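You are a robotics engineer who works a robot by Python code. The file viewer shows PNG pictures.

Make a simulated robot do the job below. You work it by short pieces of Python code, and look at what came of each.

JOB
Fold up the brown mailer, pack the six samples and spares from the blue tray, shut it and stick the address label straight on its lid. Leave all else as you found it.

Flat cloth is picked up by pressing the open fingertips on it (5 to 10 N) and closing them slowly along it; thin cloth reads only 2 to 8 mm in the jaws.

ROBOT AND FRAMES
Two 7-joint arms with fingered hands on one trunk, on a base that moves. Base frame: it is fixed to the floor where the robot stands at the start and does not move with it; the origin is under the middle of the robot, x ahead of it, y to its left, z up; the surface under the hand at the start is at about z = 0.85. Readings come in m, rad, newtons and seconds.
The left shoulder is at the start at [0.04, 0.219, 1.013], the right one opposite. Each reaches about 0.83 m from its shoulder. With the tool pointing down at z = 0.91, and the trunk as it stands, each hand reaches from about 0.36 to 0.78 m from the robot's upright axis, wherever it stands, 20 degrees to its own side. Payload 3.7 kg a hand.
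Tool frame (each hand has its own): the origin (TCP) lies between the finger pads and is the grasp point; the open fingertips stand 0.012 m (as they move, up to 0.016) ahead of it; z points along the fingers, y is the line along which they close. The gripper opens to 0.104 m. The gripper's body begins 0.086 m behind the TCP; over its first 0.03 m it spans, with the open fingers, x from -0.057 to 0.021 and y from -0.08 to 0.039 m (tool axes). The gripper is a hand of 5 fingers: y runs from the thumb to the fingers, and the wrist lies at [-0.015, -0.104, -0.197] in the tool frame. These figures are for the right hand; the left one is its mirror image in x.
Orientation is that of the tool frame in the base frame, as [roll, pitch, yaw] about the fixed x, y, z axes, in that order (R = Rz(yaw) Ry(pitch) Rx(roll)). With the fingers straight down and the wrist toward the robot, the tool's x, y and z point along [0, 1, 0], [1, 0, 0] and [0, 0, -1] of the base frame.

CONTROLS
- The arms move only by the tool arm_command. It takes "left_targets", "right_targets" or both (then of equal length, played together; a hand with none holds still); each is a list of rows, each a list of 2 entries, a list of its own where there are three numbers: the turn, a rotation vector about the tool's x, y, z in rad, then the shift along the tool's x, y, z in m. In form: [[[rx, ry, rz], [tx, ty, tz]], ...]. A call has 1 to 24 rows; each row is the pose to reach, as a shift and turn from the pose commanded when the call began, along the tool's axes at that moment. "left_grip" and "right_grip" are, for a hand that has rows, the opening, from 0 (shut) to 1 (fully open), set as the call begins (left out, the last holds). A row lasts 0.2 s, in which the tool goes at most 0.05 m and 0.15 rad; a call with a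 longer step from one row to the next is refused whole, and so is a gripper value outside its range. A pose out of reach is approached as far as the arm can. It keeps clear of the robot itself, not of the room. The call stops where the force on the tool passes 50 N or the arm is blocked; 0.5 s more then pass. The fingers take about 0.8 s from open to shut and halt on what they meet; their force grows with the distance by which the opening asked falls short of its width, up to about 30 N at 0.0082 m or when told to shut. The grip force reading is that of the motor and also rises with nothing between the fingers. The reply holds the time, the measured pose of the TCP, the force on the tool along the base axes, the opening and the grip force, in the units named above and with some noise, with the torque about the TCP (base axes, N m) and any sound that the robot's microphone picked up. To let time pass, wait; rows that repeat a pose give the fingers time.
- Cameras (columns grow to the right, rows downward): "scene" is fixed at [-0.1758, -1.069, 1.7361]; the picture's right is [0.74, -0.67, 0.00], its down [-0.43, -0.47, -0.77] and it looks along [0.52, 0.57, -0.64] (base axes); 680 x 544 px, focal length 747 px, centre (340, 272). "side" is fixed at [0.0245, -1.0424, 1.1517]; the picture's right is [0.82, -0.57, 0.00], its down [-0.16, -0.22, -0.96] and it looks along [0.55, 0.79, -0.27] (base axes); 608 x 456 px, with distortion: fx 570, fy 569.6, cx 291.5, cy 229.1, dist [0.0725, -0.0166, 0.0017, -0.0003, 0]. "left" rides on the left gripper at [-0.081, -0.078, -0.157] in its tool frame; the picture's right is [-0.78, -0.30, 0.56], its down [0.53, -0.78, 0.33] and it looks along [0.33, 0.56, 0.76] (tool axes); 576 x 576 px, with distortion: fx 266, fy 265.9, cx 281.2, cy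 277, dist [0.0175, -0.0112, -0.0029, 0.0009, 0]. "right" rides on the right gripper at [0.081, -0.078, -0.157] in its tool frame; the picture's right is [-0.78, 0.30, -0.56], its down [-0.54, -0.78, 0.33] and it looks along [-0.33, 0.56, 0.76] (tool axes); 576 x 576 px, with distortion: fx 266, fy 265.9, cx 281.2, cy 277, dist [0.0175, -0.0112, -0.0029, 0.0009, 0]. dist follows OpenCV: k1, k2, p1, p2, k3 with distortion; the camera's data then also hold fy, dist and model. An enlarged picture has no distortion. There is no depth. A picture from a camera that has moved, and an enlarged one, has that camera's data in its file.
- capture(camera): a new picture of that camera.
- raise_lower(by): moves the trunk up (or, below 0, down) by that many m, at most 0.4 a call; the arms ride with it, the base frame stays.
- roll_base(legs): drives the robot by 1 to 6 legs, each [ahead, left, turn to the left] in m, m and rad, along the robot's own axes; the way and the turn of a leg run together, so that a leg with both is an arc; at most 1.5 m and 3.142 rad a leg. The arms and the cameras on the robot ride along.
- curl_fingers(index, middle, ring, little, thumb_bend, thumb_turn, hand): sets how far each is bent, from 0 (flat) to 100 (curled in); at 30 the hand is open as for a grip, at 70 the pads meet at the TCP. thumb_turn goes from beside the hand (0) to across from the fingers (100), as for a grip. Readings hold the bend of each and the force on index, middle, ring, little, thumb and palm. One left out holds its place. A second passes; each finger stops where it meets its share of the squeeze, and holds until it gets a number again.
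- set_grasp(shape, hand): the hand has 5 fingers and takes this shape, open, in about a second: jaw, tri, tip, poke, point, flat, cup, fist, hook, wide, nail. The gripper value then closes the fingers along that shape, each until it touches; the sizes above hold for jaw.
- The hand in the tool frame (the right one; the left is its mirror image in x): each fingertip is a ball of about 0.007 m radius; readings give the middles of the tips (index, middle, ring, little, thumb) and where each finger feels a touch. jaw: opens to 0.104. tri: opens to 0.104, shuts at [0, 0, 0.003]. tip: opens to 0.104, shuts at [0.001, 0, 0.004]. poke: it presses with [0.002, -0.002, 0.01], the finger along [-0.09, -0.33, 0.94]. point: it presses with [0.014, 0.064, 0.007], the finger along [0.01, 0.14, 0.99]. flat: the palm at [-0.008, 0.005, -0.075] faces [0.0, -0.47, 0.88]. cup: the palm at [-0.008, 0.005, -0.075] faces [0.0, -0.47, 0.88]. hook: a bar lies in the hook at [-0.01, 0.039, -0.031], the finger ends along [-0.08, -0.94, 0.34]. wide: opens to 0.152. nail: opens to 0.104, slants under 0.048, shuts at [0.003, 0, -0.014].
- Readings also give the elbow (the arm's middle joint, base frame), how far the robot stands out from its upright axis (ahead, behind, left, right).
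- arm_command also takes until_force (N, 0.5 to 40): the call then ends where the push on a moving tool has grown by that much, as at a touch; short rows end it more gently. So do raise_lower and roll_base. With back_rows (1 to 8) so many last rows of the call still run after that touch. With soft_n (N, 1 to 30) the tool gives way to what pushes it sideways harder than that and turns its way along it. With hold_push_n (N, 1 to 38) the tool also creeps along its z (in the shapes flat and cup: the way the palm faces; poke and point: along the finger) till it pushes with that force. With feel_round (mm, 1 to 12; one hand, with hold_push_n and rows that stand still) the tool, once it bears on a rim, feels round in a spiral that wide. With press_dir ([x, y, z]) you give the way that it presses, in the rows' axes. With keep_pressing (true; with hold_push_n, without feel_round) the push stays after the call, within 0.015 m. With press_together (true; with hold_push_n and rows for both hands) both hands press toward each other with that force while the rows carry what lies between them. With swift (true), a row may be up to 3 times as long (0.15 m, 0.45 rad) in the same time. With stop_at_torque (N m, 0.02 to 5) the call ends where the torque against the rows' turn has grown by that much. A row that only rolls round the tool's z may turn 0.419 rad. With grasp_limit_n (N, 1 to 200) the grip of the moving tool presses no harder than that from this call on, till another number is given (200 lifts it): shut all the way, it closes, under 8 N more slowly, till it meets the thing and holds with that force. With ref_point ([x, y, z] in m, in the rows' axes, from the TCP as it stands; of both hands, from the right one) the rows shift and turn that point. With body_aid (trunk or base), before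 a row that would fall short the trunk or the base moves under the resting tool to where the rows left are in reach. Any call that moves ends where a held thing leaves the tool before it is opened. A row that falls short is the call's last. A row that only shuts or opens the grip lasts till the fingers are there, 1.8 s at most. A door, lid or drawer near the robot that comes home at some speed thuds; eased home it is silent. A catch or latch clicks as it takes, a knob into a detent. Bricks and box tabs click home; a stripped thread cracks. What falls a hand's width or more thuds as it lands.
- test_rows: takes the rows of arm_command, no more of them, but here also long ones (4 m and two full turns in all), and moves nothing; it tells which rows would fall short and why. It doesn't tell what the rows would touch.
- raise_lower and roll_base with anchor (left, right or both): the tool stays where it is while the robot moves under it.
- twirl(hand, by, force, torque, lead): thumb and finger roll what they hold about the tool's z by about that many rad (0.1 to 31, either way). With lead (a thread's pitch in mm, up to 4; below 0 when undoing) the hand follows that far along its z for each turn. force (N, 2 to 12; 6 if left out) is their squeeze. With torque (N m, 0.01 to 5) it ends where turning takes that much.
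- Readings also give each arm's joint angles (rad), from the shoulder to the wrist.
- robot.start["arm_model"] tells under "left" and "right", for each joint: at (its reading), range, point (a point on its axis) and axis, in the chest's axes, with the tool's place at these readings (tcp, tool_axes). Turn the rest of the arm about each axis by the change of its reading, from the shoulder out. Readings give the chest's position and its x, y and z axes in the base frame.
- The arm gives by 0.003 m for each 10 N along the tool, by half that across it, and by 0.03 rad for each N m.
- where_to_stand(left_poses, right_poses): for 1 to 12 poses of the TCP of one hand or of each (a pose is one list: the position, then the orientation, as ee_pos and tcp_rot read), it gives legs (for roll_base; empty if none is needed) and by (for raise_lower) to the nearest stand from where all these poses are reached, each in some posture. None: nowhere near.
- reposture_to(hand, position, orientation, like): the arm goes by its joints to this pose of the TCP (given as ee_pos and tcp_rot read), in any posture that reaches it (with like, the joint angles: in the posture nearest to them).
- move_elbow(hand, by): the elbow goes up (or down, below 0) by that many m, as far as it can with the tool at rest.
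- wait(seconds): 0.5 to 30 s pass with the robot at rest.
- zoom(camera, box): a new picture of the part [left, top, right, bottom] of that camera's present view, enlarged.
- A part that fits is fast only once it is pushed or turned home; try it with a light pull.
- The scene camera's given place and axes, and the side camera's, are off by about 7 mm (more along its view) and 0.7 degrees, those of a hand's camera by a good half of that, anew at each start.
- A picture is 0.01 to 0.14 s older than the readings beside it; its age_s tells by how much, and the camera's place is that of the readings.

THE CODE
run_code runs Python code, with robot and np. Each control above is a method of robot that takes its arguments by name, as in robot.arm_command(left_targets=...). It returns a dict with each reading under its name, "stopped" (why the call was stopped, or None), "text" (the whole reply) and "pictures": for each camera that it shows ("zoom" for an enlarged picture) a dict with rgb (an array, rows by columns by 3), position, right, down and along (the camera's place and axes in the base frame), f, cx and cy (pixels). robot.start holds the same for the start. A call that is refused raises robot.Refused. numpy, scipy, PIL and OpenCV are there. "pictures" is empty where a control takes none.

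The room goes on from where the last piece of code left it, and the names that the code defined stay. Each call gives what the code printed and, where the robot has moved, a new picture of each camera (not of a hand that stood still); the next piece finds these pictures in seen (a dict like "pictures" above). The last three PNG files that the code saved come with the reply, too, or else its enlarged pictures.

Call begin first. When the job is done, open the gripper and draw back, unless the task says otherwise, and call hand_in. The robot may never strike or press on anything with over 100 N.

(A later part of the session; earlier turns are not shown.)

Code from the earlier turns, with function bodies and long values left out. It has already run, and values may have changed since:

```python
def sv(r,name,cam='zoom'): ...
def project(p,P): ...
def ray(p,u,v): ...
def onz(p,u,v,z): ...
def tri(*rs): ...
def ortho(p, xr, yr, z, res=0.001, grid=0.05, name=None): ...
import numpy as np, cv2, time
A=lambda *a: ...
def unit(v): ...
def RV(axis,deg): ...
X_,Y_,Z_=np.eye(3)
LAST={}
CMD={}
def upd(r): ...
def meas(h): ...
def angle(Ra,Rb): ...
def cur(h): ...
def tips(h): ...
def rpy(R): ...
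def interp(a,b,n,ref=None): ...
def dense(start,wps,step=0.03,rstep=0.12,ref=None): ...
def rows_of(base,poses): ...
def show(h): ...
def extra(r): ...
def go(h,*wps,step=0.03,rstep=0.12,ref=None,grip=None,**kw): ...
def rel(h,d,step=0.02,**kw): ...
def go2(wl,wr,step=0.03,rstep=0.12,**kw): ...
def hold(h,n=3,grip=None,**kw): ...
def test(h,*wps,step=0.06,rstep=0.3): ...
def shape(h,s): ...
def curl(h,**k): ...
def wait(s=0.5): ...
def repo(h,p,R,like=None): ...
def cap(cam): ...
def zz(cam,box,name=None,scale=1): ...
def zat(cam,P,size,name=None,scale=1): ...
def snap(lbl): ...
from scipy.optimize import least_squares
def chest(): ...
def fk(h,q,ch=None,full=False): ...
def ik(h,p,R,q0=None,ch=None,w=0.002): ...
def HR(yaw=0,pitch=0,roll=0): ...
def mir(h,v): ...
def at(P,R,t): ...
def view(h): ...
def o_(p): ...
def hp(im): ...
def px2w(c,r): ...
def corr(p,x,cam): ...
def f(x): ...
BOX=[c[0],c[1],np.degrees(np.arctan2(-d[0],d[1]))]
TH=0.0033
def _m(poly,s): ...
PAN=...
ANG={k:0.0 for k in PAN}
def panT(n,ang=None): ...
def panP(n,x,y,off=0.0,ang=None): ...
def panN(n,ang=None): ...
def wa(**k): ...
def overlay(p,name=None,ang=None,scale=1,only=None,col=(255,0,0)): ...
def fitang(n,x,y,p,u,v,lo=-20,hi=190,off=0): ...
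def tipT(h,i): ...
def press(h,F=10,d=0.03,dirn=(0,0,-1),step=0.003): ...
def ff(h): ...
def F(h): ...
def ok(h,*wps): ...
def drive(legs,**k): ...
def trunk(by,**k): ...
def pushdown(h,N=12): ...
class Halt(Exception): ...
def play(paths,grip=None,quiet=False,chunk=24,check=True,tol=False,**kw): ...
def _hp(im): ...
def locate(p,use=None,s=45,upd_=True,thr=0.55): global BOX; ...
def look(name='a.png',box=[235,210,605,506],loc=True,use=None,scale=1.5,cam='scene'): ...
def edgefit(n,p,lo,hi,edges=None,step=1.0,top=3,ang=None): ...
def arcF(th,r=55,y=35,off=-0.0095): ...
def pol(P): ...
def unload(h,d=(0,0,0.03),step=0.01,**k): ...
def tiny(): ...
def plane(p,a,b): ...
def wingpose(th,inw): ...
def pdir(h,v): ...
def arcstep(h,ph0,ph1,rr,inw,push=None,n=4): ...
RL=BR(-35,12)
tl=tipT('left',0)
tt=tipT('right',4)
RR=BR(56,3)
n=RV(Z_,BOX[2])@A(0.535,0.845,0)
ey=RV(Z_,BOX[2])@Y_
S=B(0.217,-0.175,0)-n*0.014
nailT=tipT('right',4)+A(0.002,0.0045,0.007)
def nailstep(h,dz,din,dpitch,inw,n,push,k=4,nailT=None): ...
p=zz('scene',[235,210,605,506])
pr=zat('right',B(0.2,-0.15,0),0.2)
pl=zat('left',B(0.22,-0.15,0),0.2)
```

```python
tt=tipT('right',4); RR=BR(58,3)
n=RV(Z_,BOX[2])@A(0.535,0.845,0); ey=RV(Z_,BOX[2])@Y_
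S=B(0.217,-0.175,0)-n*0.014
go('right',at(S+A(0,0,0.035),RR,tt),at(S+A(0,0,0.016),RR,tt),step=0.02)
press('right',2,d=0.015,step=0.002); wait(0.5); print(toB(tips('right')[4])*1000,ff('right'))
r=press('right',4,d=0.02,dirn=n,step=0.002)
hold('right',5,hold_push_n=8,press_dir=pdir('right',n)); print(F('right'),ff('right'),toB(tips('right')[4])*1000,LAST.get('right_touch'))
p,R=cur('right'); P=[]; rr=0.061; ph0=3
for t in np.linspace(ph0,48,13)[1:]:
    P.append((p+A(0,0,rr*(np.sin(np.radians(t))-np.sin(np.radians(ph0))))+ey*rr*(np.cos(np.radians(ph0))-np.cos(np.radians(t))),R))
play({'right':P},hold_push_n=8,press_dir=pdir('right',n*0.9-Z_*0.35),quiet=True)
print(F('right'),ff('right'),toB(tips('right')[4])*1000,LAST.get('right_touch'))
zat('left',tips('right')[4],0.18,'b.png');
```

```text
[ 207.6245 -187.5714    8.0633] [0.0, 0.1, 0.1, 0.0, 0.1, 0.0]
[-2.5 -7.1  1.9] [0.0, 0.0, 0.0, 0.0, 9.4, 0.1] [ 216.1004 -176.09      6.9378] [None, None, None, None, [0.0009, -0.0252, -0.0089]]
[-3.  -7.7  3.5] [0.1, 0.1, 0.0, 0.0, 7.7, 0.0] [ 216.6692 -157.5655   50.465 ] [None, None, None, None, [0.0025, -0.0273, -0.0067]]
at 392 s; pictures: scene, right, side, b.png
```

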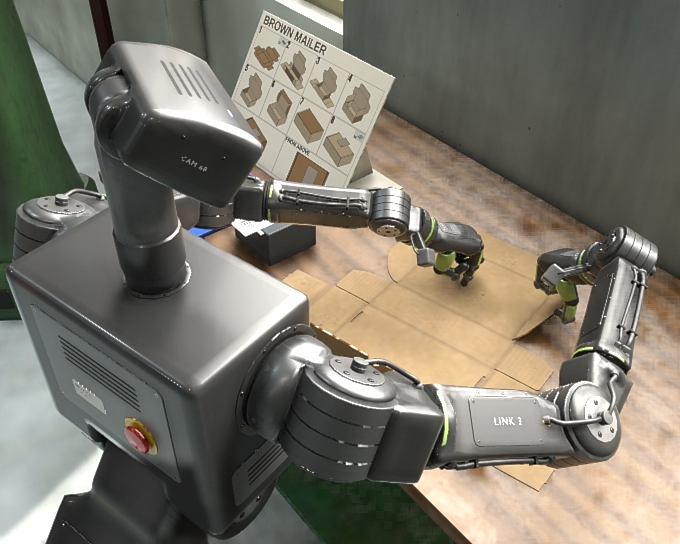

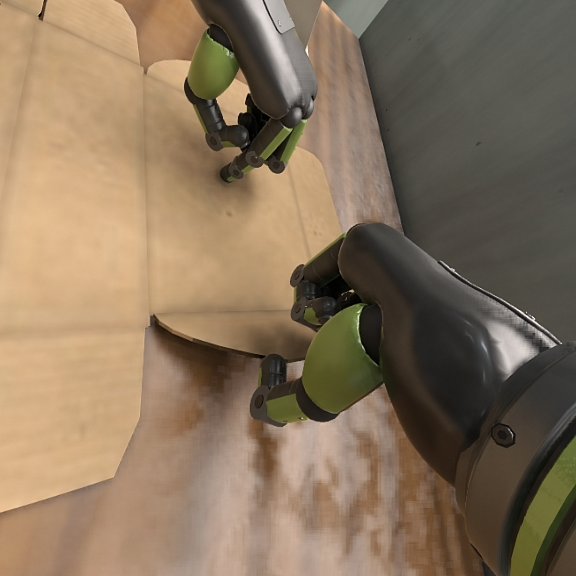

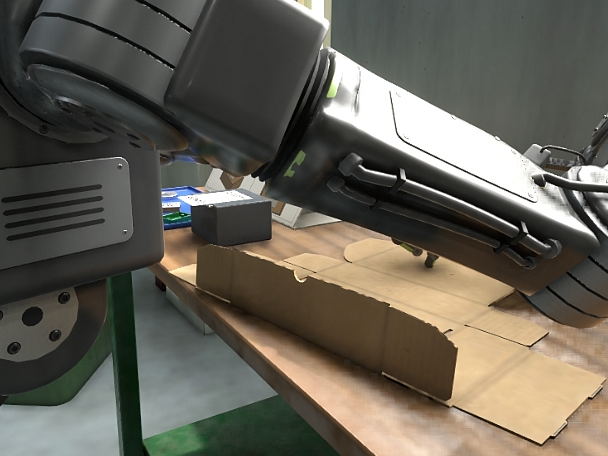

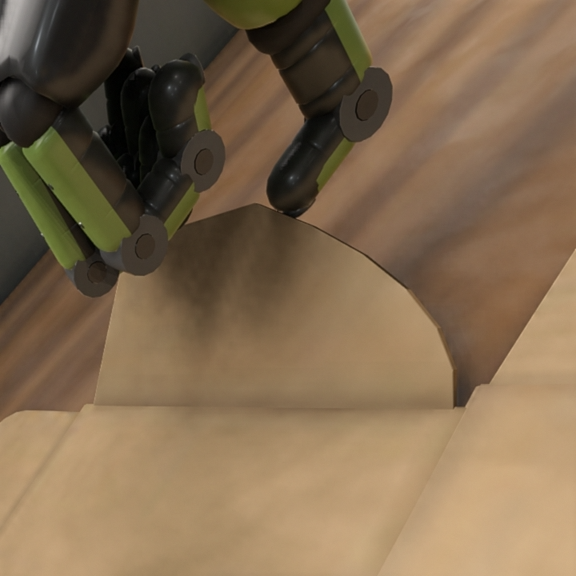

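```python
unload('right',-n*0.012+A(0,0,0.004),step=0.004); unload('right',-n*0.03+A(0,0,0.03))
unload('left',(0,0,0.04))
lib8=r'''
KN=np.array([[0.008,0.034,-0.073],[-0.011,0.036,-0.076],[-0.028,0.033,-0.075],[-0.044,0.027,-0.078]])
FL=[1.0,1.06,1.0,0.88]
def _cap(a,b,r,lab,r2=None):
    n=max(2,int(np.linalg.norm(A(a)-A(b))/(0.7*r))+1); r2=r if r2 is None else r2
    return [(A(a)+(A(b)-A(a))*t,r+(r2-r)*t,lab) for t in np.linspace(0,1,n)]
def _chain(base,tip,L,sgn,k=0.85):
    d=tip-base; D=np.linalg.norm(d[1:]); best=None
    for b in np.linspace(0,1.9,60):
        an=np.array([0,b,b*(1+k)])*sgn; v=(L[:,None]*np.c_[np.cos(an),np.sin(an)]); e=abs(np.linalg.norm(v.sum(0))-D)
        if best is None or e<best[0]: best=(e,v)
    v=best[1]; s=v.sum(0); rot=np.arctan2(d[2],d[1])-np.arctan2(s[1],s[0]); Rm=np.array([[np.cos(rot),-np.sin(rot)],[np.sin(rot),np.cos(rot)]])
    c=np.cumsum(v@Rm.T,0)*D/np.linalg.norm(s); f=np.cumsum(L)/L.sum()
    return [base]+[base+np.r_[d[0]*f[i],c[i]] for i in range(3)]
def handS(h,tp=None):
    tp=mir(h,LAST[h+'_fingertips'] if tp is None else tp); S=[]
    for i,nm in enumerate(['index','middle','ring','little']):
        J=_chain(KN[i],tp[i],np.array([0.042,0.025,0.021])*FL[i],1)
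        S+=_cap(J[0],J[1],0.0095,nm)+_cap(J[1],J[2],0.0085,nm)+_cap(J[2],J[3],0.008,nm+'_tip',0.0065)
    cm=A(0.006,-0.033,-0.098)
    if tp[4][0]>0.03: J=[cm,cm+A(0.028,0.03,0.012),(cm+A(0.028,0.03,0.012))*0.4+tp[4]*0.6,tp[4]]
    else: J=_chain(cm,tp[4],np.array([0.05,0.038,0.025]),-1,1.6)
    S+=_cap(J[0],J[1],0.018,'thenar',0.013)+_cap(J[1],J[2],0.010,'thumb')+_cap(J[2],J[3],0.009,'thumb_tip',0.007)
    for x0,k in zip((0.0,-0.012,-0.024,-0.034),KN): S+=_cap((x0,-0.04,-0.115),k+A(0,-0.006,-0.004),0.021,'palm',0.014)
    S+=_cap((-0.015,-0.056,-0.133),(-0.015,-0.104,-0.197),0.040,'wrist',0.05)
    S+=[(A(0.083,-0.082,-0.162),0.024,'cam')]+_cap((0.083,-0.082,-0.162),(0.0,-0.075,-0.157),0.008,'cam')
    return mir(h,np.array([s[0] for s in S])),np.array([s[1] for s in S]),[s[2] for s in S]
def pdist(n,P,ang=None):
    R,t=panT(n,ang); Q=(toB(P)-t)@R; poly=np.array(PAN[n][3])/1e3; q=Q[:,:2]; dm=np.full(len(q),9.); ins=np.zeros(len(q),bool)
    for i in range(len(poly)):
        a,b=poly[i],poly[(i+1)%len(poly)]; e=b-a; s=np.clip((q-a)@e/(e@e),0,1); dm=np.minimum(dm,np.linalg.norm(q-a-s[:,None]*e,axis=1))
        if e[1]!=0: ins^=((a[1]>q[:,1])!=(b[1]>q[:,1]))&(q[:,0]<a[0]+(q[:,1]-a[1])*e[0]/e[1])
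    dm[ins]=0
    return np.hypot(dm,np.maximum(0,np.abs(Q[:,2]-TH/2)-TH/2))
def clear(h,pose,ang=None,HS=None,skip=(),lim=0.012,arm=False,pr=True,q0=None):
    C,r,lab=HS or handS(h); P=pose[0]+C@pose[1].T; lab=list(lab); info=''
    if arm:
        q,e=ik(h,*pose,q0=q0); pts=fk(h,q,full=True)[2]
        S=_cap(pts[3],pts[5],0.05,'forearm',0.04)+[(pts[3],0.07,'elbow')]
        P=np.vstack([P,[s[0] for s in S]]); r=np.r_[r,[s[1] for s in S]]; lab+=[s[2] for s in S]; info='ikerr %.4f q %s'%(e,q.round(2))
    out=[]
    for n in list(PAN)+['table']:
        d=(P[:,2]-0.85 if n=='table' else pdist(n,P,ang))-r
        d=np.where([any(l.startswith(s) for s in skip) for l in lab],9,d); i=int(np.argmin(d)); out.append((round(d[i]*1000),n,lab[i]))
    out.sort()
    if pr: print([o for o in out if o[0]<lim*1000],info)
    return out
def drawhand(p,h,im=None):
    C,r,lab=handS(h); pp,R=meas(h); P=pp+C@R.T; im=p['rgb'].copy() if im is None else im
    for c,rr in zip(P,r):
        u,v=project(p,c); d=(c-p['position'])@p['along']
        if d>0.03: cv2.circle(im,(int(u),int(v)),int(rr/d*p['f']),(255,0,0),1)
    return im
'''
open('lib8.py','w').write(lib8); exec(lib8)
p=zat('scene',B(0.2,-0.1,0.08),0.55); save(drawhand(p,'left',drawhand(p,'right')),'a.png',1.4)
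p=zz('scene',[235,210,605,506]); locate(p); e=edgefit('wingR',p,10,50); print(e); ANG['wingR']=e[0][0]
pl=zat('left',B(0.22,-0.15,0),0.25); print(edgefit('wingR',pl,10,50)); overlay(pl,'b.png');
```

```text
locate 9 of 11 shift [-5.3  0.6] 0.33 -> [ 0.4477 -0.5354  9.7256]
[(25.0, 49.1), (39.0, 25.8), (47.0, 23.5)]
[(19.0, 28.9), (14.0, 25.3), (47.0, 24.6)]
at 396 s; pictures: scene, right, left, side, a.png, b.png
```

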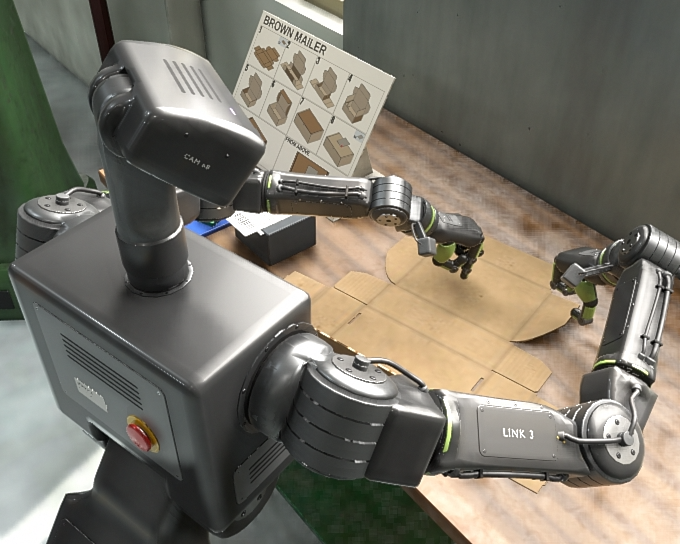

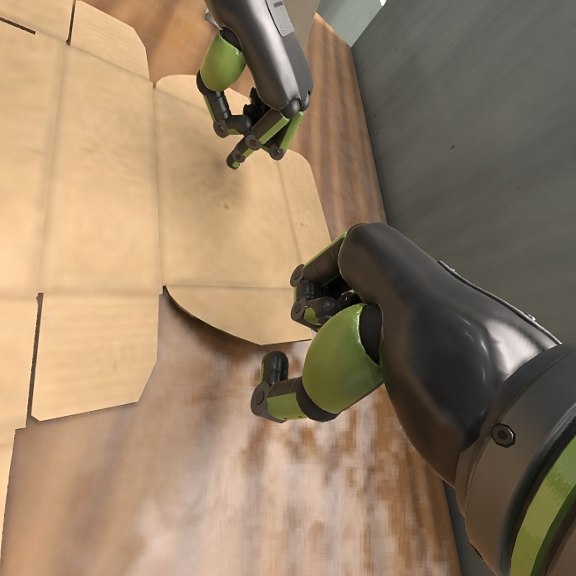

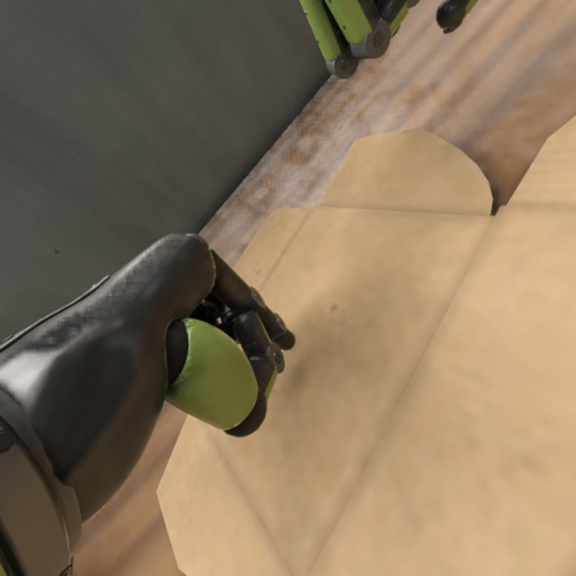

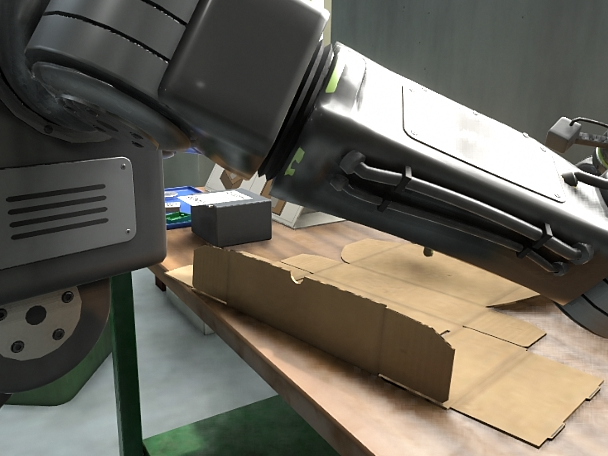

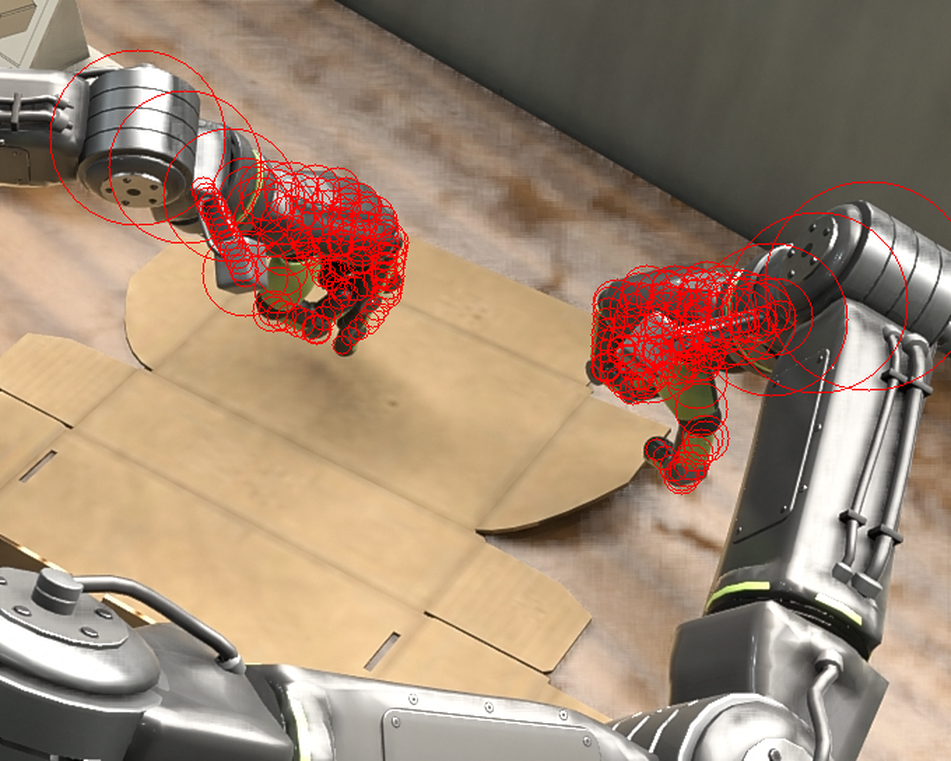

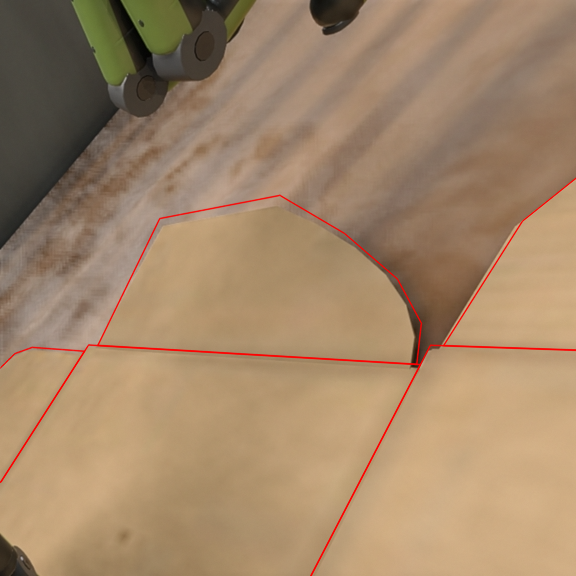

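```python
lib8=lib8.replace("    S+=[(A(0.083","    S+=[(A(-0.015,-0.113,-0.21),0.048,'wrist')]\n    S+=[(A(0.083"); open('lib8.py','w').write(lib8); exec(lib8)
ANG['wingR']=22
HS=handS('left'); tl=tipT('left',0); res_=[]
a=wa(back=122,lid=6)
for x in (-0.03,-0.02,-0.01,0.0,0.01):
  for y in (0.04,0.07,0.10):
    for yaw in (-10,-30,-50,-70,-90):
      for pitch in (0,15):
        for roll in (0,-12,-24):
            pose=at(B(x,y,0.011),BR(yaw,pitch,roll),tl)
            o=clear('left',pose,a,HS,skip=('index_tip',),pr=False); o=[k for k in o if k[1] not in('base','table','outL','inL','topL')]
            res_.append((o[0][0],x,y,yaw,pitch,roll,o[0][1:],o[1]))
res_.sort(key=lambda t:-t[0])
for y in (0.04,0.07,0.10):
    for r_ in [k for k in res_ if k[2]==y][:4]: print(r_)
```

```text
(-5, -0.02, 0.04, -30, 15, -24, ('lid', 'palm'), (-3, 'feL', 'wrist'))
(-5, -0.01, 0.04, -10, 15, -12, ('front', 'thenar'), (-5, 'lid', 'palm'))
(-6, -0.02, 0.04, -30, 15, -12, ('lid', 'palm'), (-5, 'front', 'thenar'))
(-6, -0.01, 0.04, -10, 15, -24, ('front', 'wrist'), (-4, 'feL', 'wrist'))
(-3, -0.01, 0.07, -10, 15, -24, ('feL', 'wrist'), (-3, 'front', 'thenar'))
(-5, -0.02, 0.07, -30, 15, -24, ('lid', 'palm'), (-4, 'wingL', 'palm'))
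(-5, -0.01, 0.07, -10, 15, -12, ('front', 'thenar'), (-5, 'lid', 'palm'))
(-6, -0.02, 0.07, -30, 15, -12, ('wingL', 'palm'), (-5, 'front', 'thenar'))
(-2, -0.01, 0.1, -10, 15, -24, ('feL', 'thenar'), (-2, 'wingL', 'palm'))
(-5, -0.02, 0.1, -30, 15, -24, ('wingL', 'palm'), (1, 'feL', 'thenar'))
(-5, -0.01, 0.1, -10, 15, -12, ('front', 'thenar'), (-5, 'wingL', 'palm'))
(-6, -0.02, 0.1, -30, 15, -12, ('wingL', 'palm'), (-5, 'feL', 'thenar'))
at 396 s; pictures: none, as the robot has not moved
```

```python
a=wa(back=115,lid=4); res_=[]
for x in (-0.02,-0.01,0.0,0.01):
  for y in (0.05,0.08):
    for yaw in (-10,-25,-40,-60):
      for pitch in (0,8,15):
        for roll in (0,-12,-24):
            pose=at(B(x,y,0.011),BR(yaw,pitch,roll),tl)
            o=clear('left',pose,a,HS,skip=('index_tip',),pr=False); o=[k for k in o if k[1] not in('base','table','outL','inL','topL')]
            res_.append((o[0][0],x,y,yaw,pitch,roll,o[0][1:],o[1]))
res_.sort(key=lambda t:-t[0])
for r_ in res_[:8]: print(r_)
for r_ in [k for k in res_ if k[5]==0][:3]: print(r_)
rel('right',(-0.01,-0.03,0.03))
shape('right','point'); curl('right',index=0); wait(1); curl('right',index=0); print(LAST['right_fingertips'],LAST['right_bend'])
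tr=tipT('right',0); HSR=handS('right')
RR=BR(65,0)
for th in (0,10,30,60,90,115):
    P=panP('lid',206,-100,-0.009,wa(back=th)) if th>0 else B(0.225,-0.165,0.012)
    print(th,end=' '); clear('right',at(P,RR,tr),wa(back=th),HSR,arm=True)
tiny()
```

```text
(5, -0.01, 0.08, -10, 8, -24, ('front', 'thenar'), (5, 'wingL', 'palm'))
(3, -0.02, 0.05, -25, 8, -24, ('front', 'thenar'), (5, 'lid', 'palm'))
(3, -0.02, 0.08, -25, 8, -24, ('front', 'thenar'), (5, 'feL', 'thenar'))
(3, -0.01, 0.05, -10, 8, -12, ('front', 'thenar'), (3, 'lid', 'palm'))
(3, -0.01, 0.08, -10, 8, -12, ('front', 'thenar'), (3, 'lid', 'palm'))
(2, -0.02, 0.05, -10, 0, -24, ('front', 'thenar'), (5, 'lid', 'palm'))
(2, -0.02, 0.08, -10, 0, -24, ('front', 'thenar'), (5, 'wingL', 'palm'))
(2, -0.01, 0.05, -10, 8, -24, ('front', 'wrist'), (4, 'feL', 'wrist'))
(2, 0.0, 0.05, -10, 15, 0, ('front', 'thenar'), (2, 'lid', 'middle'))
(2, 0.0, 0.08, -10, 15, 0, ('front', 'thenar'), (2, 'lid', 'middle'))
(1, -0.01, 0.05, -10, 8, 0, ('front', 'thenar'), (3, 'lid', 'palm'))
[[0.0124, 0.0958, -0.0242], [-0.0103, -0.0066, -0.0573], [-0.0252, -0.0097, -0.0612], [-0.0367, -0.0104, -0.0669], [0.0182, 0.0319, -0.0268]] [0.0, 100.0, 100.0, 100.0, 99.0, 87.0]
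0 [(-7, 'wingR', 'index_tip'), (2, 'table', 'thumb')] ikerr 0.0000 q [ 0.92  0.72 -0.63  0.95  1.51 -1.37 -1.19]
10 [(-6, 'lid', 'index_tip'), (-4, 'wingR', 'middle'), (4, 'table', 'thumb'), (6, 'beR', 'thumb')] ikerr 0.0000 q [ 0.83  0.73 -0.66  1.24  1.47 -1.3  -0.95]
30 [(-10, 'wingR', 'middle'), (-6, 'lid', 'index_tip')] ikerr 0.0000 q [ 0.85  0.79 -0.64  1.36  1.49 -1.36 -0.86]
60 [(-13, 'wingR', 'palm'), (-8, 'lid', 'index')] ikerr 0.0000 q [ 0.83  0.92 -0.59  1.6   1.56 -1.4  -0.7 ]
90 [(-12, 'wingR', 'palm'), (-6, 'lid', 'index')] ikerr 0.0000 q [ 0.72  1.11 -0.53  1.86  1.65 -1.34 -0.59]
115 [(-8, 'wingR', 'thumb_tip'), (1, 'lid', 'index_tip')] ikerr 0.0000 q [ 0.65  1.35 -0.63  2.06  1.77 -1.12 -0.57]
at 403 s; pictures: scene, right, side, z.png
```

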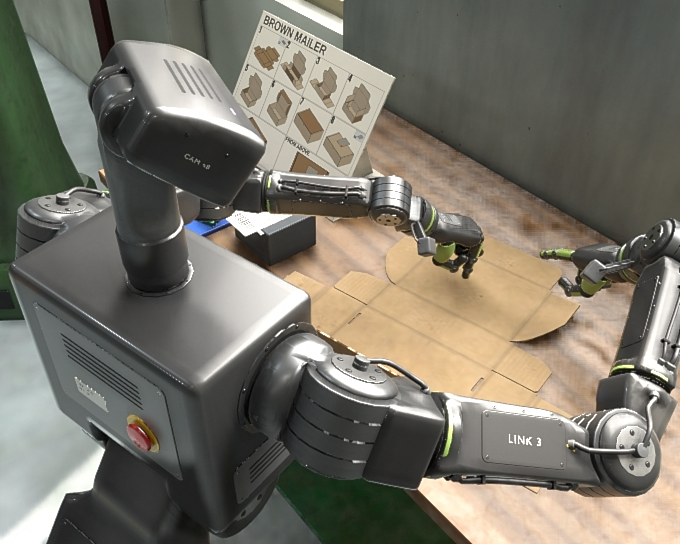

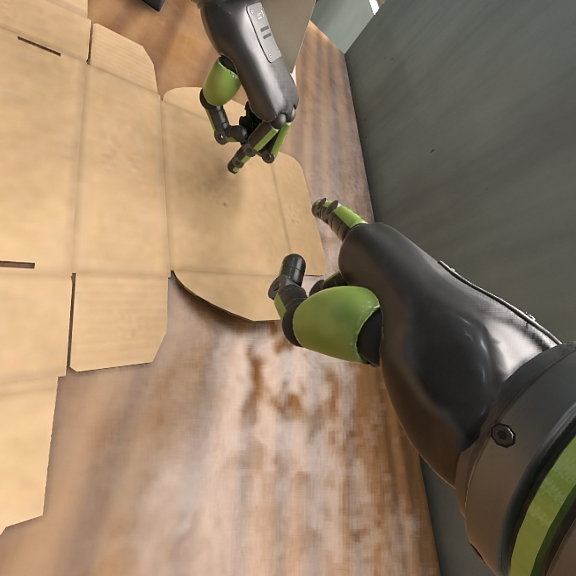

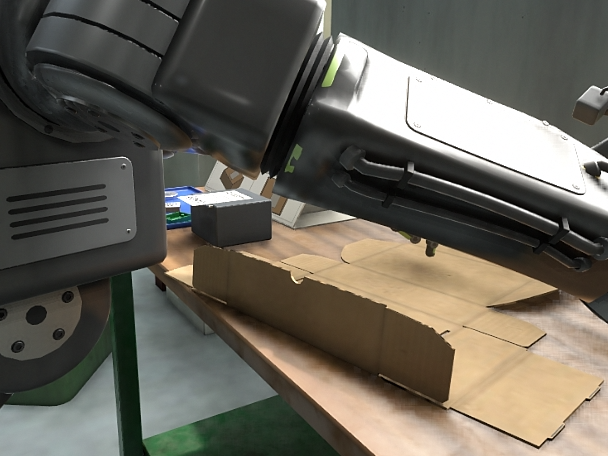

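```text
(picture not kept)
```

```python
def RRof(th): 
    s=np.clip((th-4)/16,0,1); return BR(68+12*s,15*s*np.clip((130-th)/50,0,1))
for th in (6,10,20,30,60,90,115):
    P=panP('lid',210,-106,-0.009,wa(back=th))
    print(th,end=' '); clear('right',at(P,RRof(th),tr),wa(back=th),HSR,arm=True)
RL=BR(-15,11,-10); HP=at(B(-0.008,0.06,0.011),RL,tl)
clear('left',HP,wa(back=115,lid=4),HS,skip=('index_tip',),arm=True)
W=[at(B(0.2,0.04,0.12),BR(-30,12),tl),at(B(0.0,0.06,0.12),RL,tl),at(B(-0.0,0.06,0.06),RL,tl),at(B(-0.008,0.06,0.025),RL,tl)]
if ok('left',*W):
    go('left',*W); press('left',3); pushdown('left',24)
p=zz('scene',[235,210,605,506]); locate(p); tiny()
```

```text
6 [(-7, 'table', 'thumb'), (-6, 'lid', 'index_tip'), (-3, 'wingR', 'middle')] ikerr 0.0000 q [ 0.87  0.68 -0.65  1.07  1.51 -1.34 -1.14]
10 [(-6, 'lid', 'index_tip'), (-5, 'wingR', 'middle'), (-4, 'table', 'thumb')] ikerr 0.0000 q [ 0.88  0.65 -0.61  0.98  1.56 -1.37 -1.26]
20 [(-9, 'wingR', 'index'), (-6, 'lid', 'index_tip'), (4, 'table', 'thumb')] ikerr 0.0001 q [ 0.96  0.55 -0.54  0.69  1.65 -1.51 -1.55]
30 [(-10, 'wingR', 'index'), (-7, 'lid', 'index_tip')] ikerr 0.0001 q [ 0.93  0.6  -0.53  0.83  1.68 -1.52 -1.46]
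60 [(-10, 'wingR', 'index'), (-7, 'lid', 'index')] ikerr 0.0000 q [ 0.82  0.76 -0.47  1.21  1.76 -1.52 -1.23]
90 [(-2, 'lid', 'index'), (-1, 'wingR', 'index')] ikerr 0.0000 q [ 0.67  0.95 -0.42  1.57  1.83 -1.47 -1.06]
115 [(1, 'lid', 'index_tip'), (5, 'wingR', 'thumb_tip')] ikerr 0.0000 q [ 0.59  1.15 -0.46  1.83  1.86 -1.38 -0.94]
[(3, 'front', 'thenar'), (3, 'lid', 'palm'), (6, 'wingL', 'palm')] ikerr 0.0001 q [ 0.76  0.47 -1.35  2.27  0.12 -1.49  1.33]
left p [ 0.4358 -0.4737  0.861 ] rpy [167.5  10.3  84.1] F [-1.7, 3.8, 25.4] gap 0.0 ff [24.9, 0.1, 0.0, 0.1, 0.0, 0.1] q [ 0.95  0.51 -1.54  2.26  0.14 -1.42  1.52]
locate 5 of 7 shift [-0.1 -0.3] 0.15 -> [ 0.4477 -0.5357  9.8737]
at 410 s; pictures: scene, left, side, z.png
```

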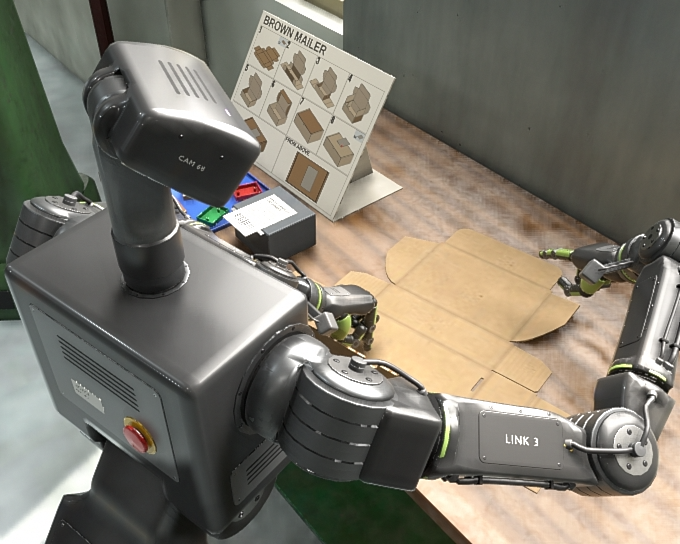

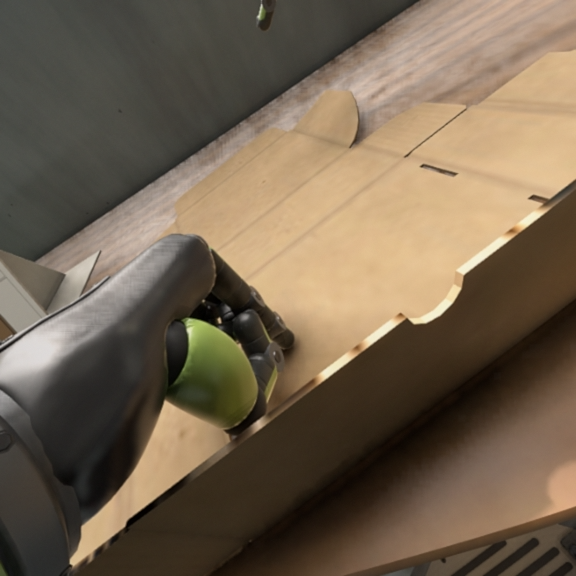

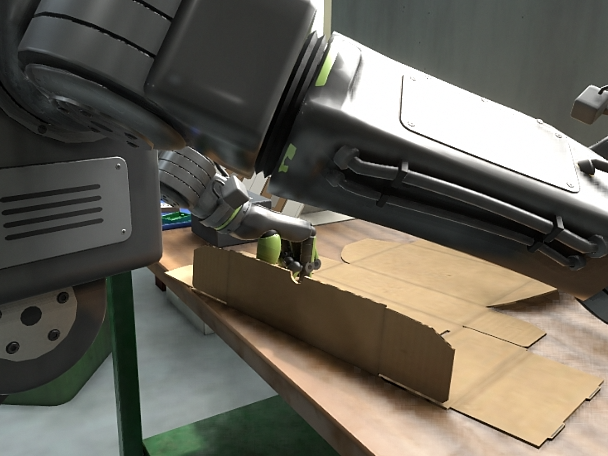

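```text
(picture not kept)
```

```python
R0=BR(68,-3)
go('right',at(B(0.228,-0.215,0.05),R0,tr),at(B(0.228,-0.205,0.02),R0,tr),step=0.02)
go('right',at(B(0.228,-0.20,0.011),R0,tr),at(B(0.232,-0.165,0.011),R0,tr),step=0.005,until_force=5); print(F('right'),ff('right'),toB(tips('right')[0])*1000)
for P,R_ in ((B(0.228,-0.15,0.016),R0),(B(0.222,-0.135,0.024),BR(70,3)),(panP('lid',215,-120,-0.014,wa(back=22)),BR(74,10)),(panP('lid',212,-110,-0.014,wa(back=35)),BR(78,14))):
    r=go('right',at(P,R_,tr),step=0.005,rstep=0.03,until_force=7); wait(0.5); print(F('right'),ff('right'),toB(tips('right')[0])*1000,ff('left'))
    if r['stopped']: break
p=cap('left'); e=edgefit('back',p,5,60,['back','lid','tuck','beR']); print(e); overlay(p,'a.png',wa(back=e[0][0]),scale=1.5);
```

```text
[-0.7 -1.3 -0.4] [0.8, 0.0, 0.0, 0.0, 0.1, 0.1] [ 237.1038 -164.5413   11.2473]
[ 0.5 -0.9 -0.8] [1.3, 0.0, 0.1, 0.0, 0.0, 0.1] [ 231.9975 -143.4939   21.1512] [23.1, 0.0, 0.0, 0.0, 0.0, 0.1]
[-0.3 -1.3 -2.2] [2.0, 0.0, 0.1, 0.0, 0.1, 0.1] [ 228.3753 -133.7936   26.2289] [22.7, 0.0, 0.1, 0.0, 0.0, 0.1]
[ 3.8 -2.8 -2.6] [4.3, 0.0, 0.1, 0.0, 0.1, 0.0] [ 212.499  -118.8522   41.3723] [23.2, 0.0, 0.0, 0.0, 0.0, 0.0]
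[ 2.8 -0.9 -2.8] [3.9, 0.1, 0.2, 0.0, 0.0, 0.0] [ 202.8736 -110.0296   69.0855] [22.6, 0.0, 0.1, 0.0, 0.0, 0.0]
[(49.0, 29.6), (37.0, 25.0), (43.0, 19.4)]
at 425 s; pictures: scene, right, side, a.png
```

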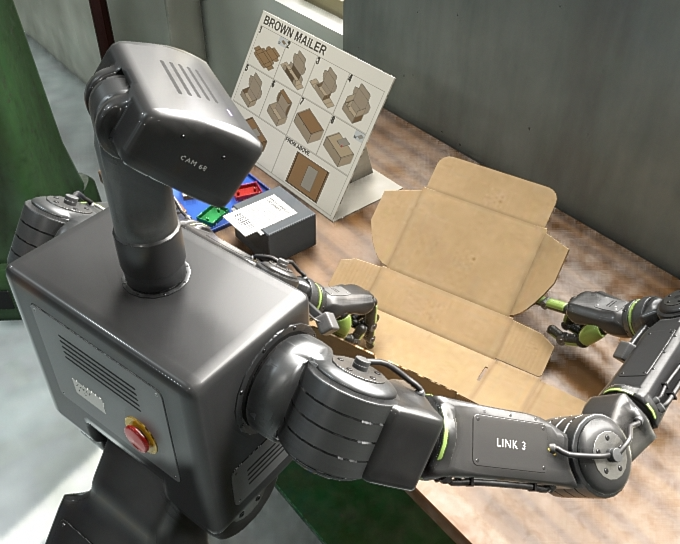

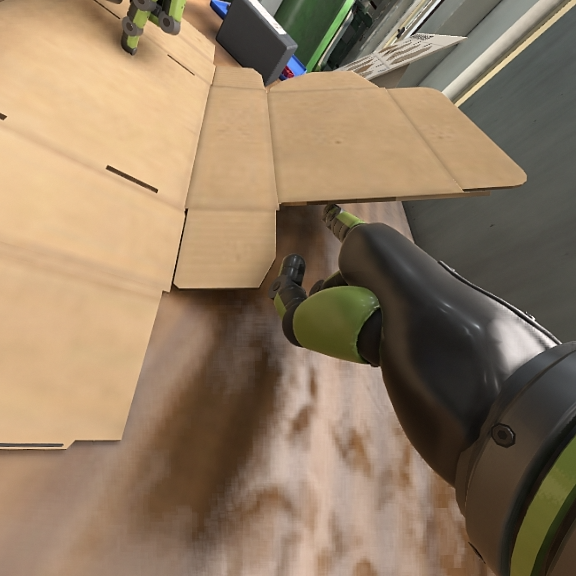

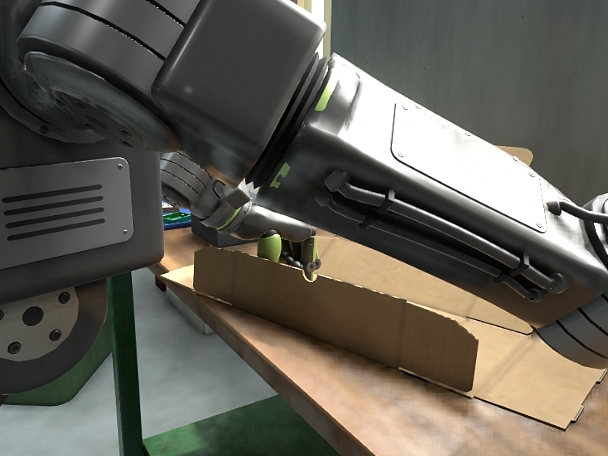

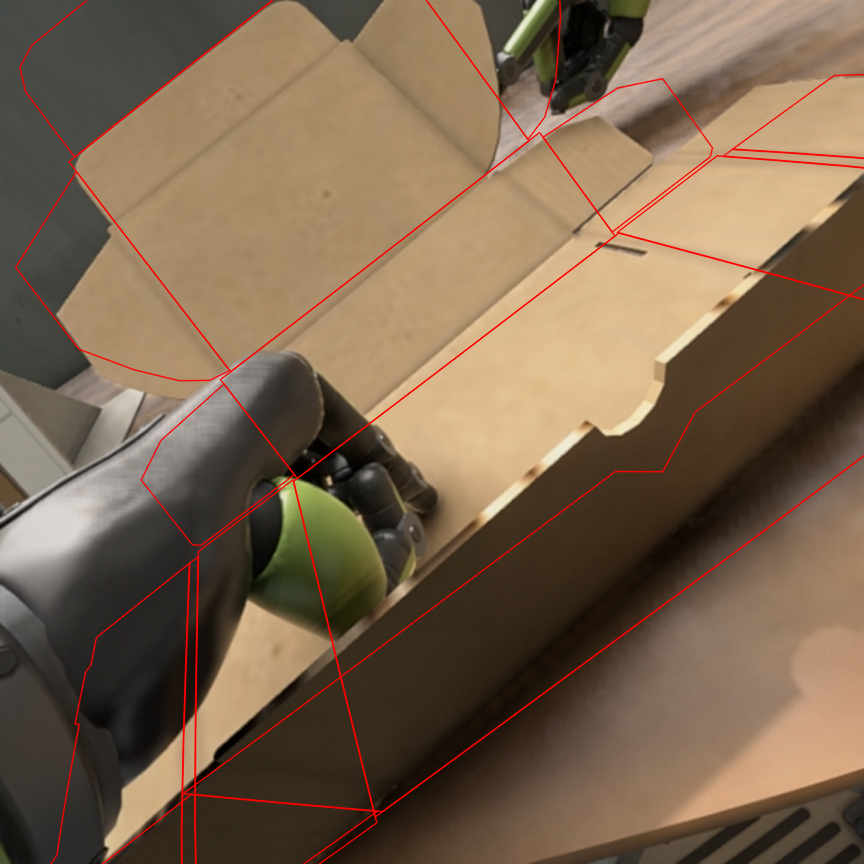

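```python
def fitbox(obs,free=(),pr=True,w0=0.0):
    """obs: list of (picture, panel, x, y, u, v[,off]); fits BOX and the free hinge angles"""
    global BOX
    B0=list(BOX)
    def f(z):
        global BOX
        BOX=[B0[0]+z[0]/1e3,B0[1]+z[1]/1e3,B0[2]+z[2]]; a=wa(**{k:z[3+i] for i,k in enumerate(free)}); out=[]
        for o in obs:
            p,n,x,y,u,v=o[:6]; P=panP(n,x,y,o[6] if len(o)>6 else 0,a); oo,d=ray(p,u,v); out+=list(np.cross(P-oo,d)*1e3)
        return np.r_[out,w0*z[:3]]
    s=least_squares(f,np.r_[0,0,0,[ANG[k] for k in free]]); r=f(s.x)
    for i,k in enumerate(free): ANG[k]=float(s.x[3+i])
    if pr: print('BOX',np.round(BOX,4),s.x.round(1),'res',np.linalg.norm(r[:-3].reshape(-1,3),axis=1).round(1))
pr=cap('right'); ps=zz('scene',[310,140,600,372],'a.png',1.5); save(pr['rgb'],'b.png',1.5)
```

```text
at 425 s; pictures: a.png, b.png
```

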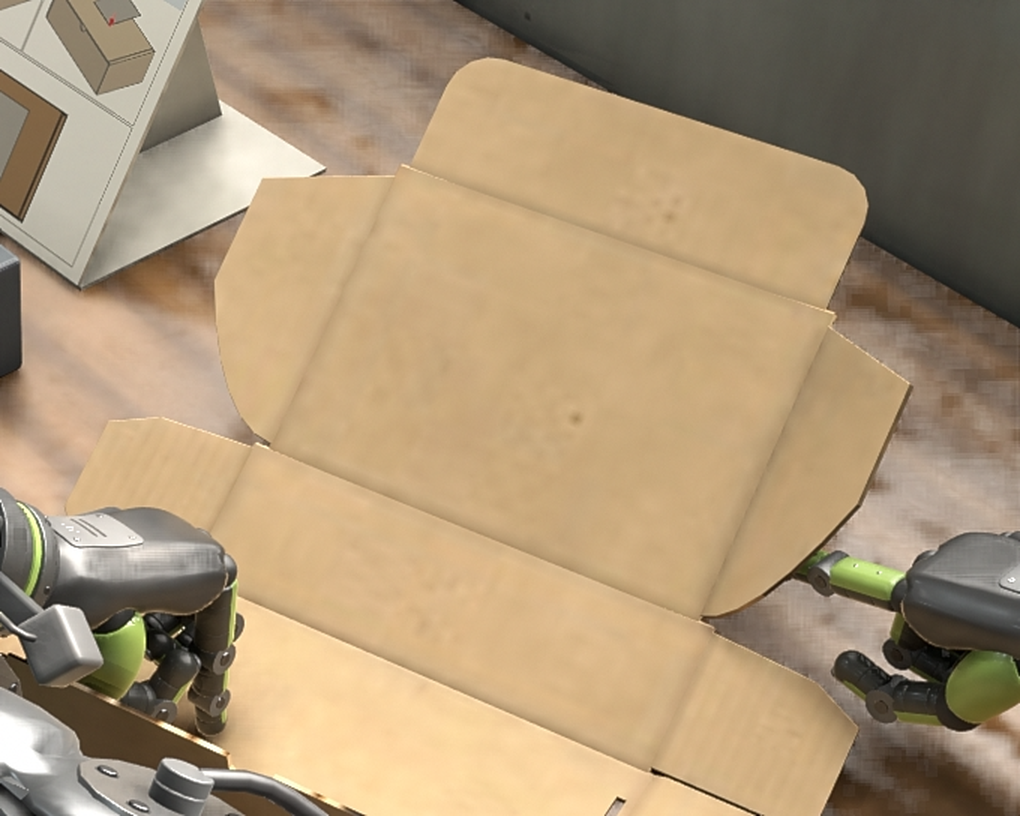

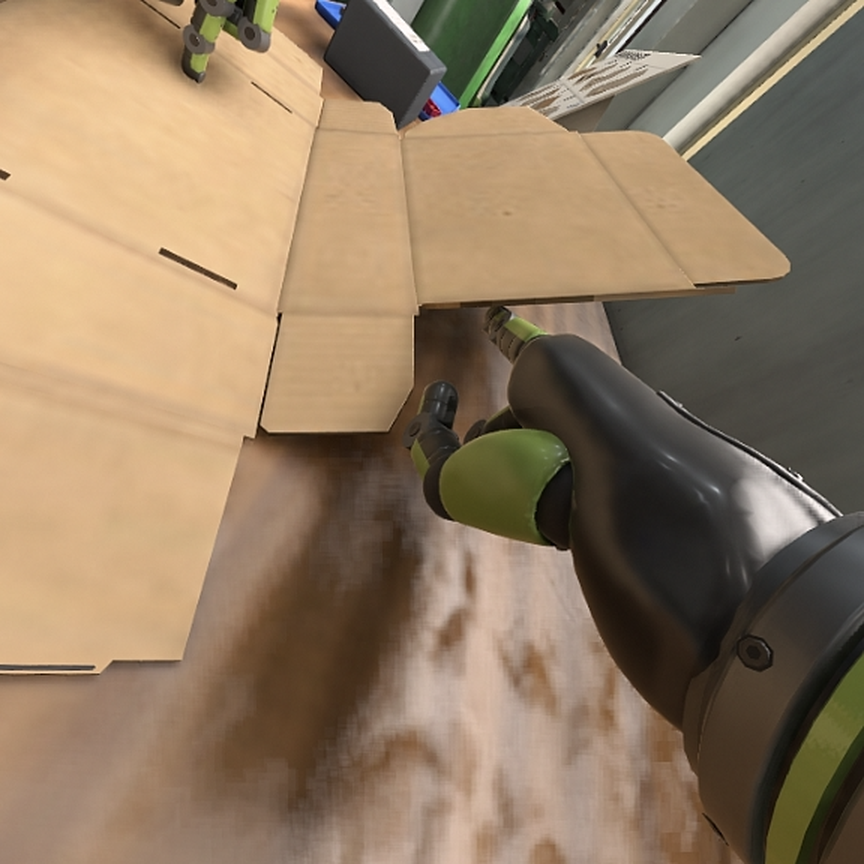

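```python
k=1/1.5
ANG['back']=38;ANG['lid']=5
obs=[(ps,'back',158.5,122.5,256*k,443*k,.0016),(ps,'lid',316.5,114.5,403*k,165*k,.0016),(ps,'lid',316.5,-114.5,835*k,313*k,.0016),(ps,'base',82,-123,653*k,770*k,.0016),(ps,'wingL',287,180,262*k,179*k,.0016),(ps,'wingR',287,-180,908*k,384*k,.0016),
(pr,'base',60,-119,237*k,286*k,.0016),(pr,'base',27,-119,160*k,250*k,.0016),(pr,'inR',76,-280.5,182*k,660*k,.0016),(pr,'outR',83,-200.5,256*k,438*k,.0016),(pr,'lid',316.5,114.5,580*k,133*k,.0016)]
fitbox(obs,['back','lid','wingR'])
overlay(ps,'a.png',scale=1.5); print(toB(tips('right')[0]),toB(tips('left')[0]))
```

```text
BOX [ 0.4625 -0.533  15.1198] [14.8  2.7  5.2 30.   9.6 39. ] res [1.9 0.6 0.4 1.2 2.1 0.7 0.5 0.4 0.8 0.8 4. ]
[ 0.177  -0.1269  0.0691] [-0.0048  0.0603  0.0095]
at 425 s; pictures: a.png
```

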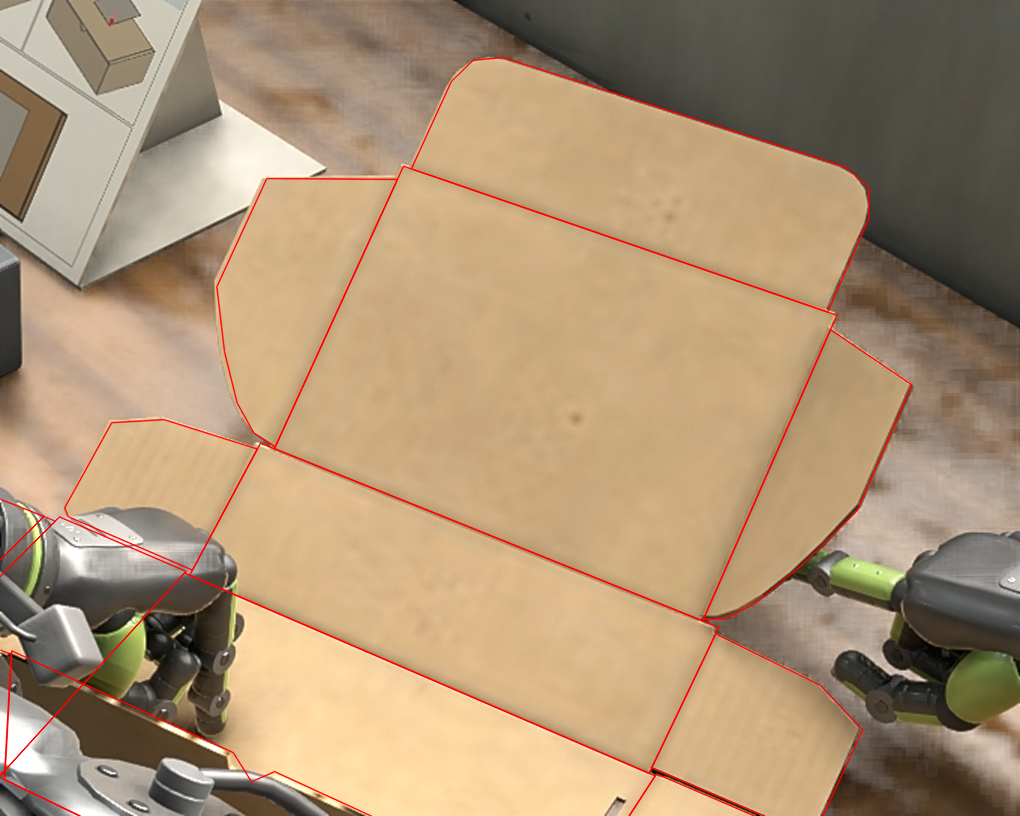

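```python
def rotabout(P,c,ax,deg): return c+RV(ax,deg)@(A(P)-c)
cB=B(0.0815,0,TH/2); axB=-(RV(Z_,BOX[2])@Y_)
tr=tipT('right',0); p,R=cur('right'); T0=p+R@tr
for d0,d1 in ((0,20),(20,40)):
    W=[at(rotabout(T0,cB,axB,d),R,tr) for d in np.linspace(d0,d1,5)[1:]]
    r=go('right',*W,step=0.006,until_force=7); wait(0.5); print(F('right'),ff('right'),toB(tips('right')[0])*1000,ff('left'),F('left'))
    if r['stopped']: break
ps=zz('scene',[310,100,600,332]); pr=cap('right')
lib9=r'''
def refine(pics,free,panels=None,box=True,iters=((4,1),(2,1),(1.2,1)),pr=True,pw=0.02):
    """edge-based fit of BOX and free angles; searches along the edge normals"""
    global BOX
    panels=panels or list(PAN)
    for rad_mm,_ in iters:
        obs=[]
        for p in pics:
            g=cv2.GaussianBlur(p['rgb'].astype(np.float32),(0,0),1.0); H,W=g.shape[:2]; o=A(p['position'])
            HS_=[(meas(h)[0]+handS(h)[0]@meas(h)[1].T,handS(h)[1]) for h in ('left','right')]
            HC=np.vstack([a for a,b in HS_]); HRr=np.concatenate([b for a,b in HS_]); k_=np.linalg.norm(HC-o,axis=1)>0.045; HC=HC[k_];HRr=HRr[k_]
            for n in panels:
                poly=np.array(PAN[n][3],float); R,t=panT(n)
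                for i in range(len(poly)):
                    a,b=poly[i],poly[(i+1)%len(poly)]; L=np.linalg.norm(b-a)
                    if L<14: continue
                    for s in np.linspace(0,1,int(L/12)+3)[1:-1]:
                        q=a+(b-a)*s; P=panP(n,*q); P2=panP(n,*(q+(b-a)/L)); dep=(P-o)@p['along']
                        if dep<0.04: continue
                        uv=project(p,P); e=project(p,P2)-uv
                        if np.linalg.norm(e)<1e-6 or not(3<uv[0]<W-4 and 3<uv[1]<H-4): continue
                        d=unit(P-o); tt=np.clip((HC-o)@d,0,np.linalg.norm(P-o))
                        if (np.linalg.norm(o+tt[:,None]*d-HC,axis=1)<HRr).any(): continue
                        if occluded(o,P,n): continue
                        nrm=unit([-e[1],e[0]]); rp=max(2.5,rad_mm*1e-3/dep*p['f']); ss=np.arange(-rp-1,rp+1.01,0.5)
                        xy=(uv+ss[:,None]*nrm).astype(np.float32); v=cv2.remap(g,xy[None,:,0],xy[None,:,1],cv2.INTER_LINEAR,borderMode=cv2.BORDER_REPLICATE)[0]
                        gr=np.linalg.norm(v[4:]-v[:-4],axis=1); s2=ss[2:-2]
                        if gr.max()<14: continue
                        w=np.maximum(gr-0.5*gr.max(),0); obs.append((p,n,q,uv+nrm*(w@s2/w.sum()),nrm,dep/p['f']*1e3))
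        if len(obs)<6: print('refine: too few'); return
        B0=list(BOX); A0=[ANG[k] for k in free]
        def f(z):
            global BOX
            if box: BOX=[B0[0]+z[0]/1e3,B0[1]+z[1]/1e3,B0[2]+z[2]]
            a=wa(**{k:A0[i]+z[3+i] for i,k in enumerate(free)}); T={n:panT(n,a) for n in panels}
            P=B(np.array([T[n][0]@A(q[0]/1e3,q[1]/1e3,TH/2)+T[n][1] for p,n,q,uv,nrm,sc in obs])); out=np.zeros(len(obs))
            for p in pics:
                ix=[i for i,o_ in enumerate(obs) if o_[0] is p]
                if ix: out[ix]=((project(p,P[ix])-np.array([obs[i][3] for i in ix]))*np.array([obs[i][4] for i in ix])).sum(1)*np.array([obs[i][5] for i in ix])
            return np.r_[out,pw*z]
        s=least_squares(f,np.zeros(3+len(free)),loss='cauchy',f_scale=max(0.7,rad_mm/4),max_nfev=12,diff_step=None,x_scale=1.0); r=f(s.x)
        for i,k in enumerate(free): ANG[k]=float(A0[i]+s.x[3+i])
    if pr: print('BOX',np.round(BOX,4),{k:round(ANG[k],1) for k in free},'n',len(obs),'med',np.median(np.abs(r[:len(obs)])).round(2))
def occluded(o,P,me):
    ob=toB(o); Pb=toB(P)
    for n in PAN:
        if n==me: continue
        R,t=_TC(n); a=(ob-t)@R; b=(Pb-t)@R; za,zb=a[2]-TH/2,b[2]-TH/2
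        if za*zb>=0 or abs(zb)<0.003: continue
        q=(a+(b-a)*za/(za-zb))[:2]*1e3
        if cv2.pointPolygonTest(np.array(PAN[n][3],np.float32),(float(q[0]),float(q[1])),True)>-2: return True
    return False
_tc={}
def _TC(n):
    key=(n,tuple(ANG.values()))
    if key not in _tc:
        if len(_tc)>500: _tc.clear()
        _tc[key]=panT(n)
    return _tc[key]
'''
open('lib9.py','w').write(lib9); exec(lib9)
ANG['back']=70
t0=time.time(); refine([ps,pr],['back','lid','wingR'],iters=((14,1),(8,1),(4,1),(2,1))); print(time.time()-t0)
overlay(ps,'a.png',scale=1.3); overlay(pr,'b.png',scale=1.3);
```

```text
[ 2.5 -0.5  0.1] [1.7, 0.1, 0.1, 0.0, 0.0, 0.1] [ 148.0801 -124.4965  100.6098] [23.0, 0.1, 0.0, 0.0, 0.1, 0.0] [ 0.1  3.6 22.8]
[ 2.5 -2.5 -1. ] [3.2, 0.0, 0.1, 0.0, 0.1, 0.0] [ 106.3114 -124.5202  120.1694] [23.3, 0.0, 0.1, 0.0, 0.0, 0.0] [-0.8  5.3 25.3]
BOX [ 0.4613 -0.5338 15.1666] {'back': 77.9, 'lid': 3.5, 'wingR': 28.6} n 452 med 0.57
5.375011205673218
at 430 s; pictures: scene, right, side, a.png, b.png
```

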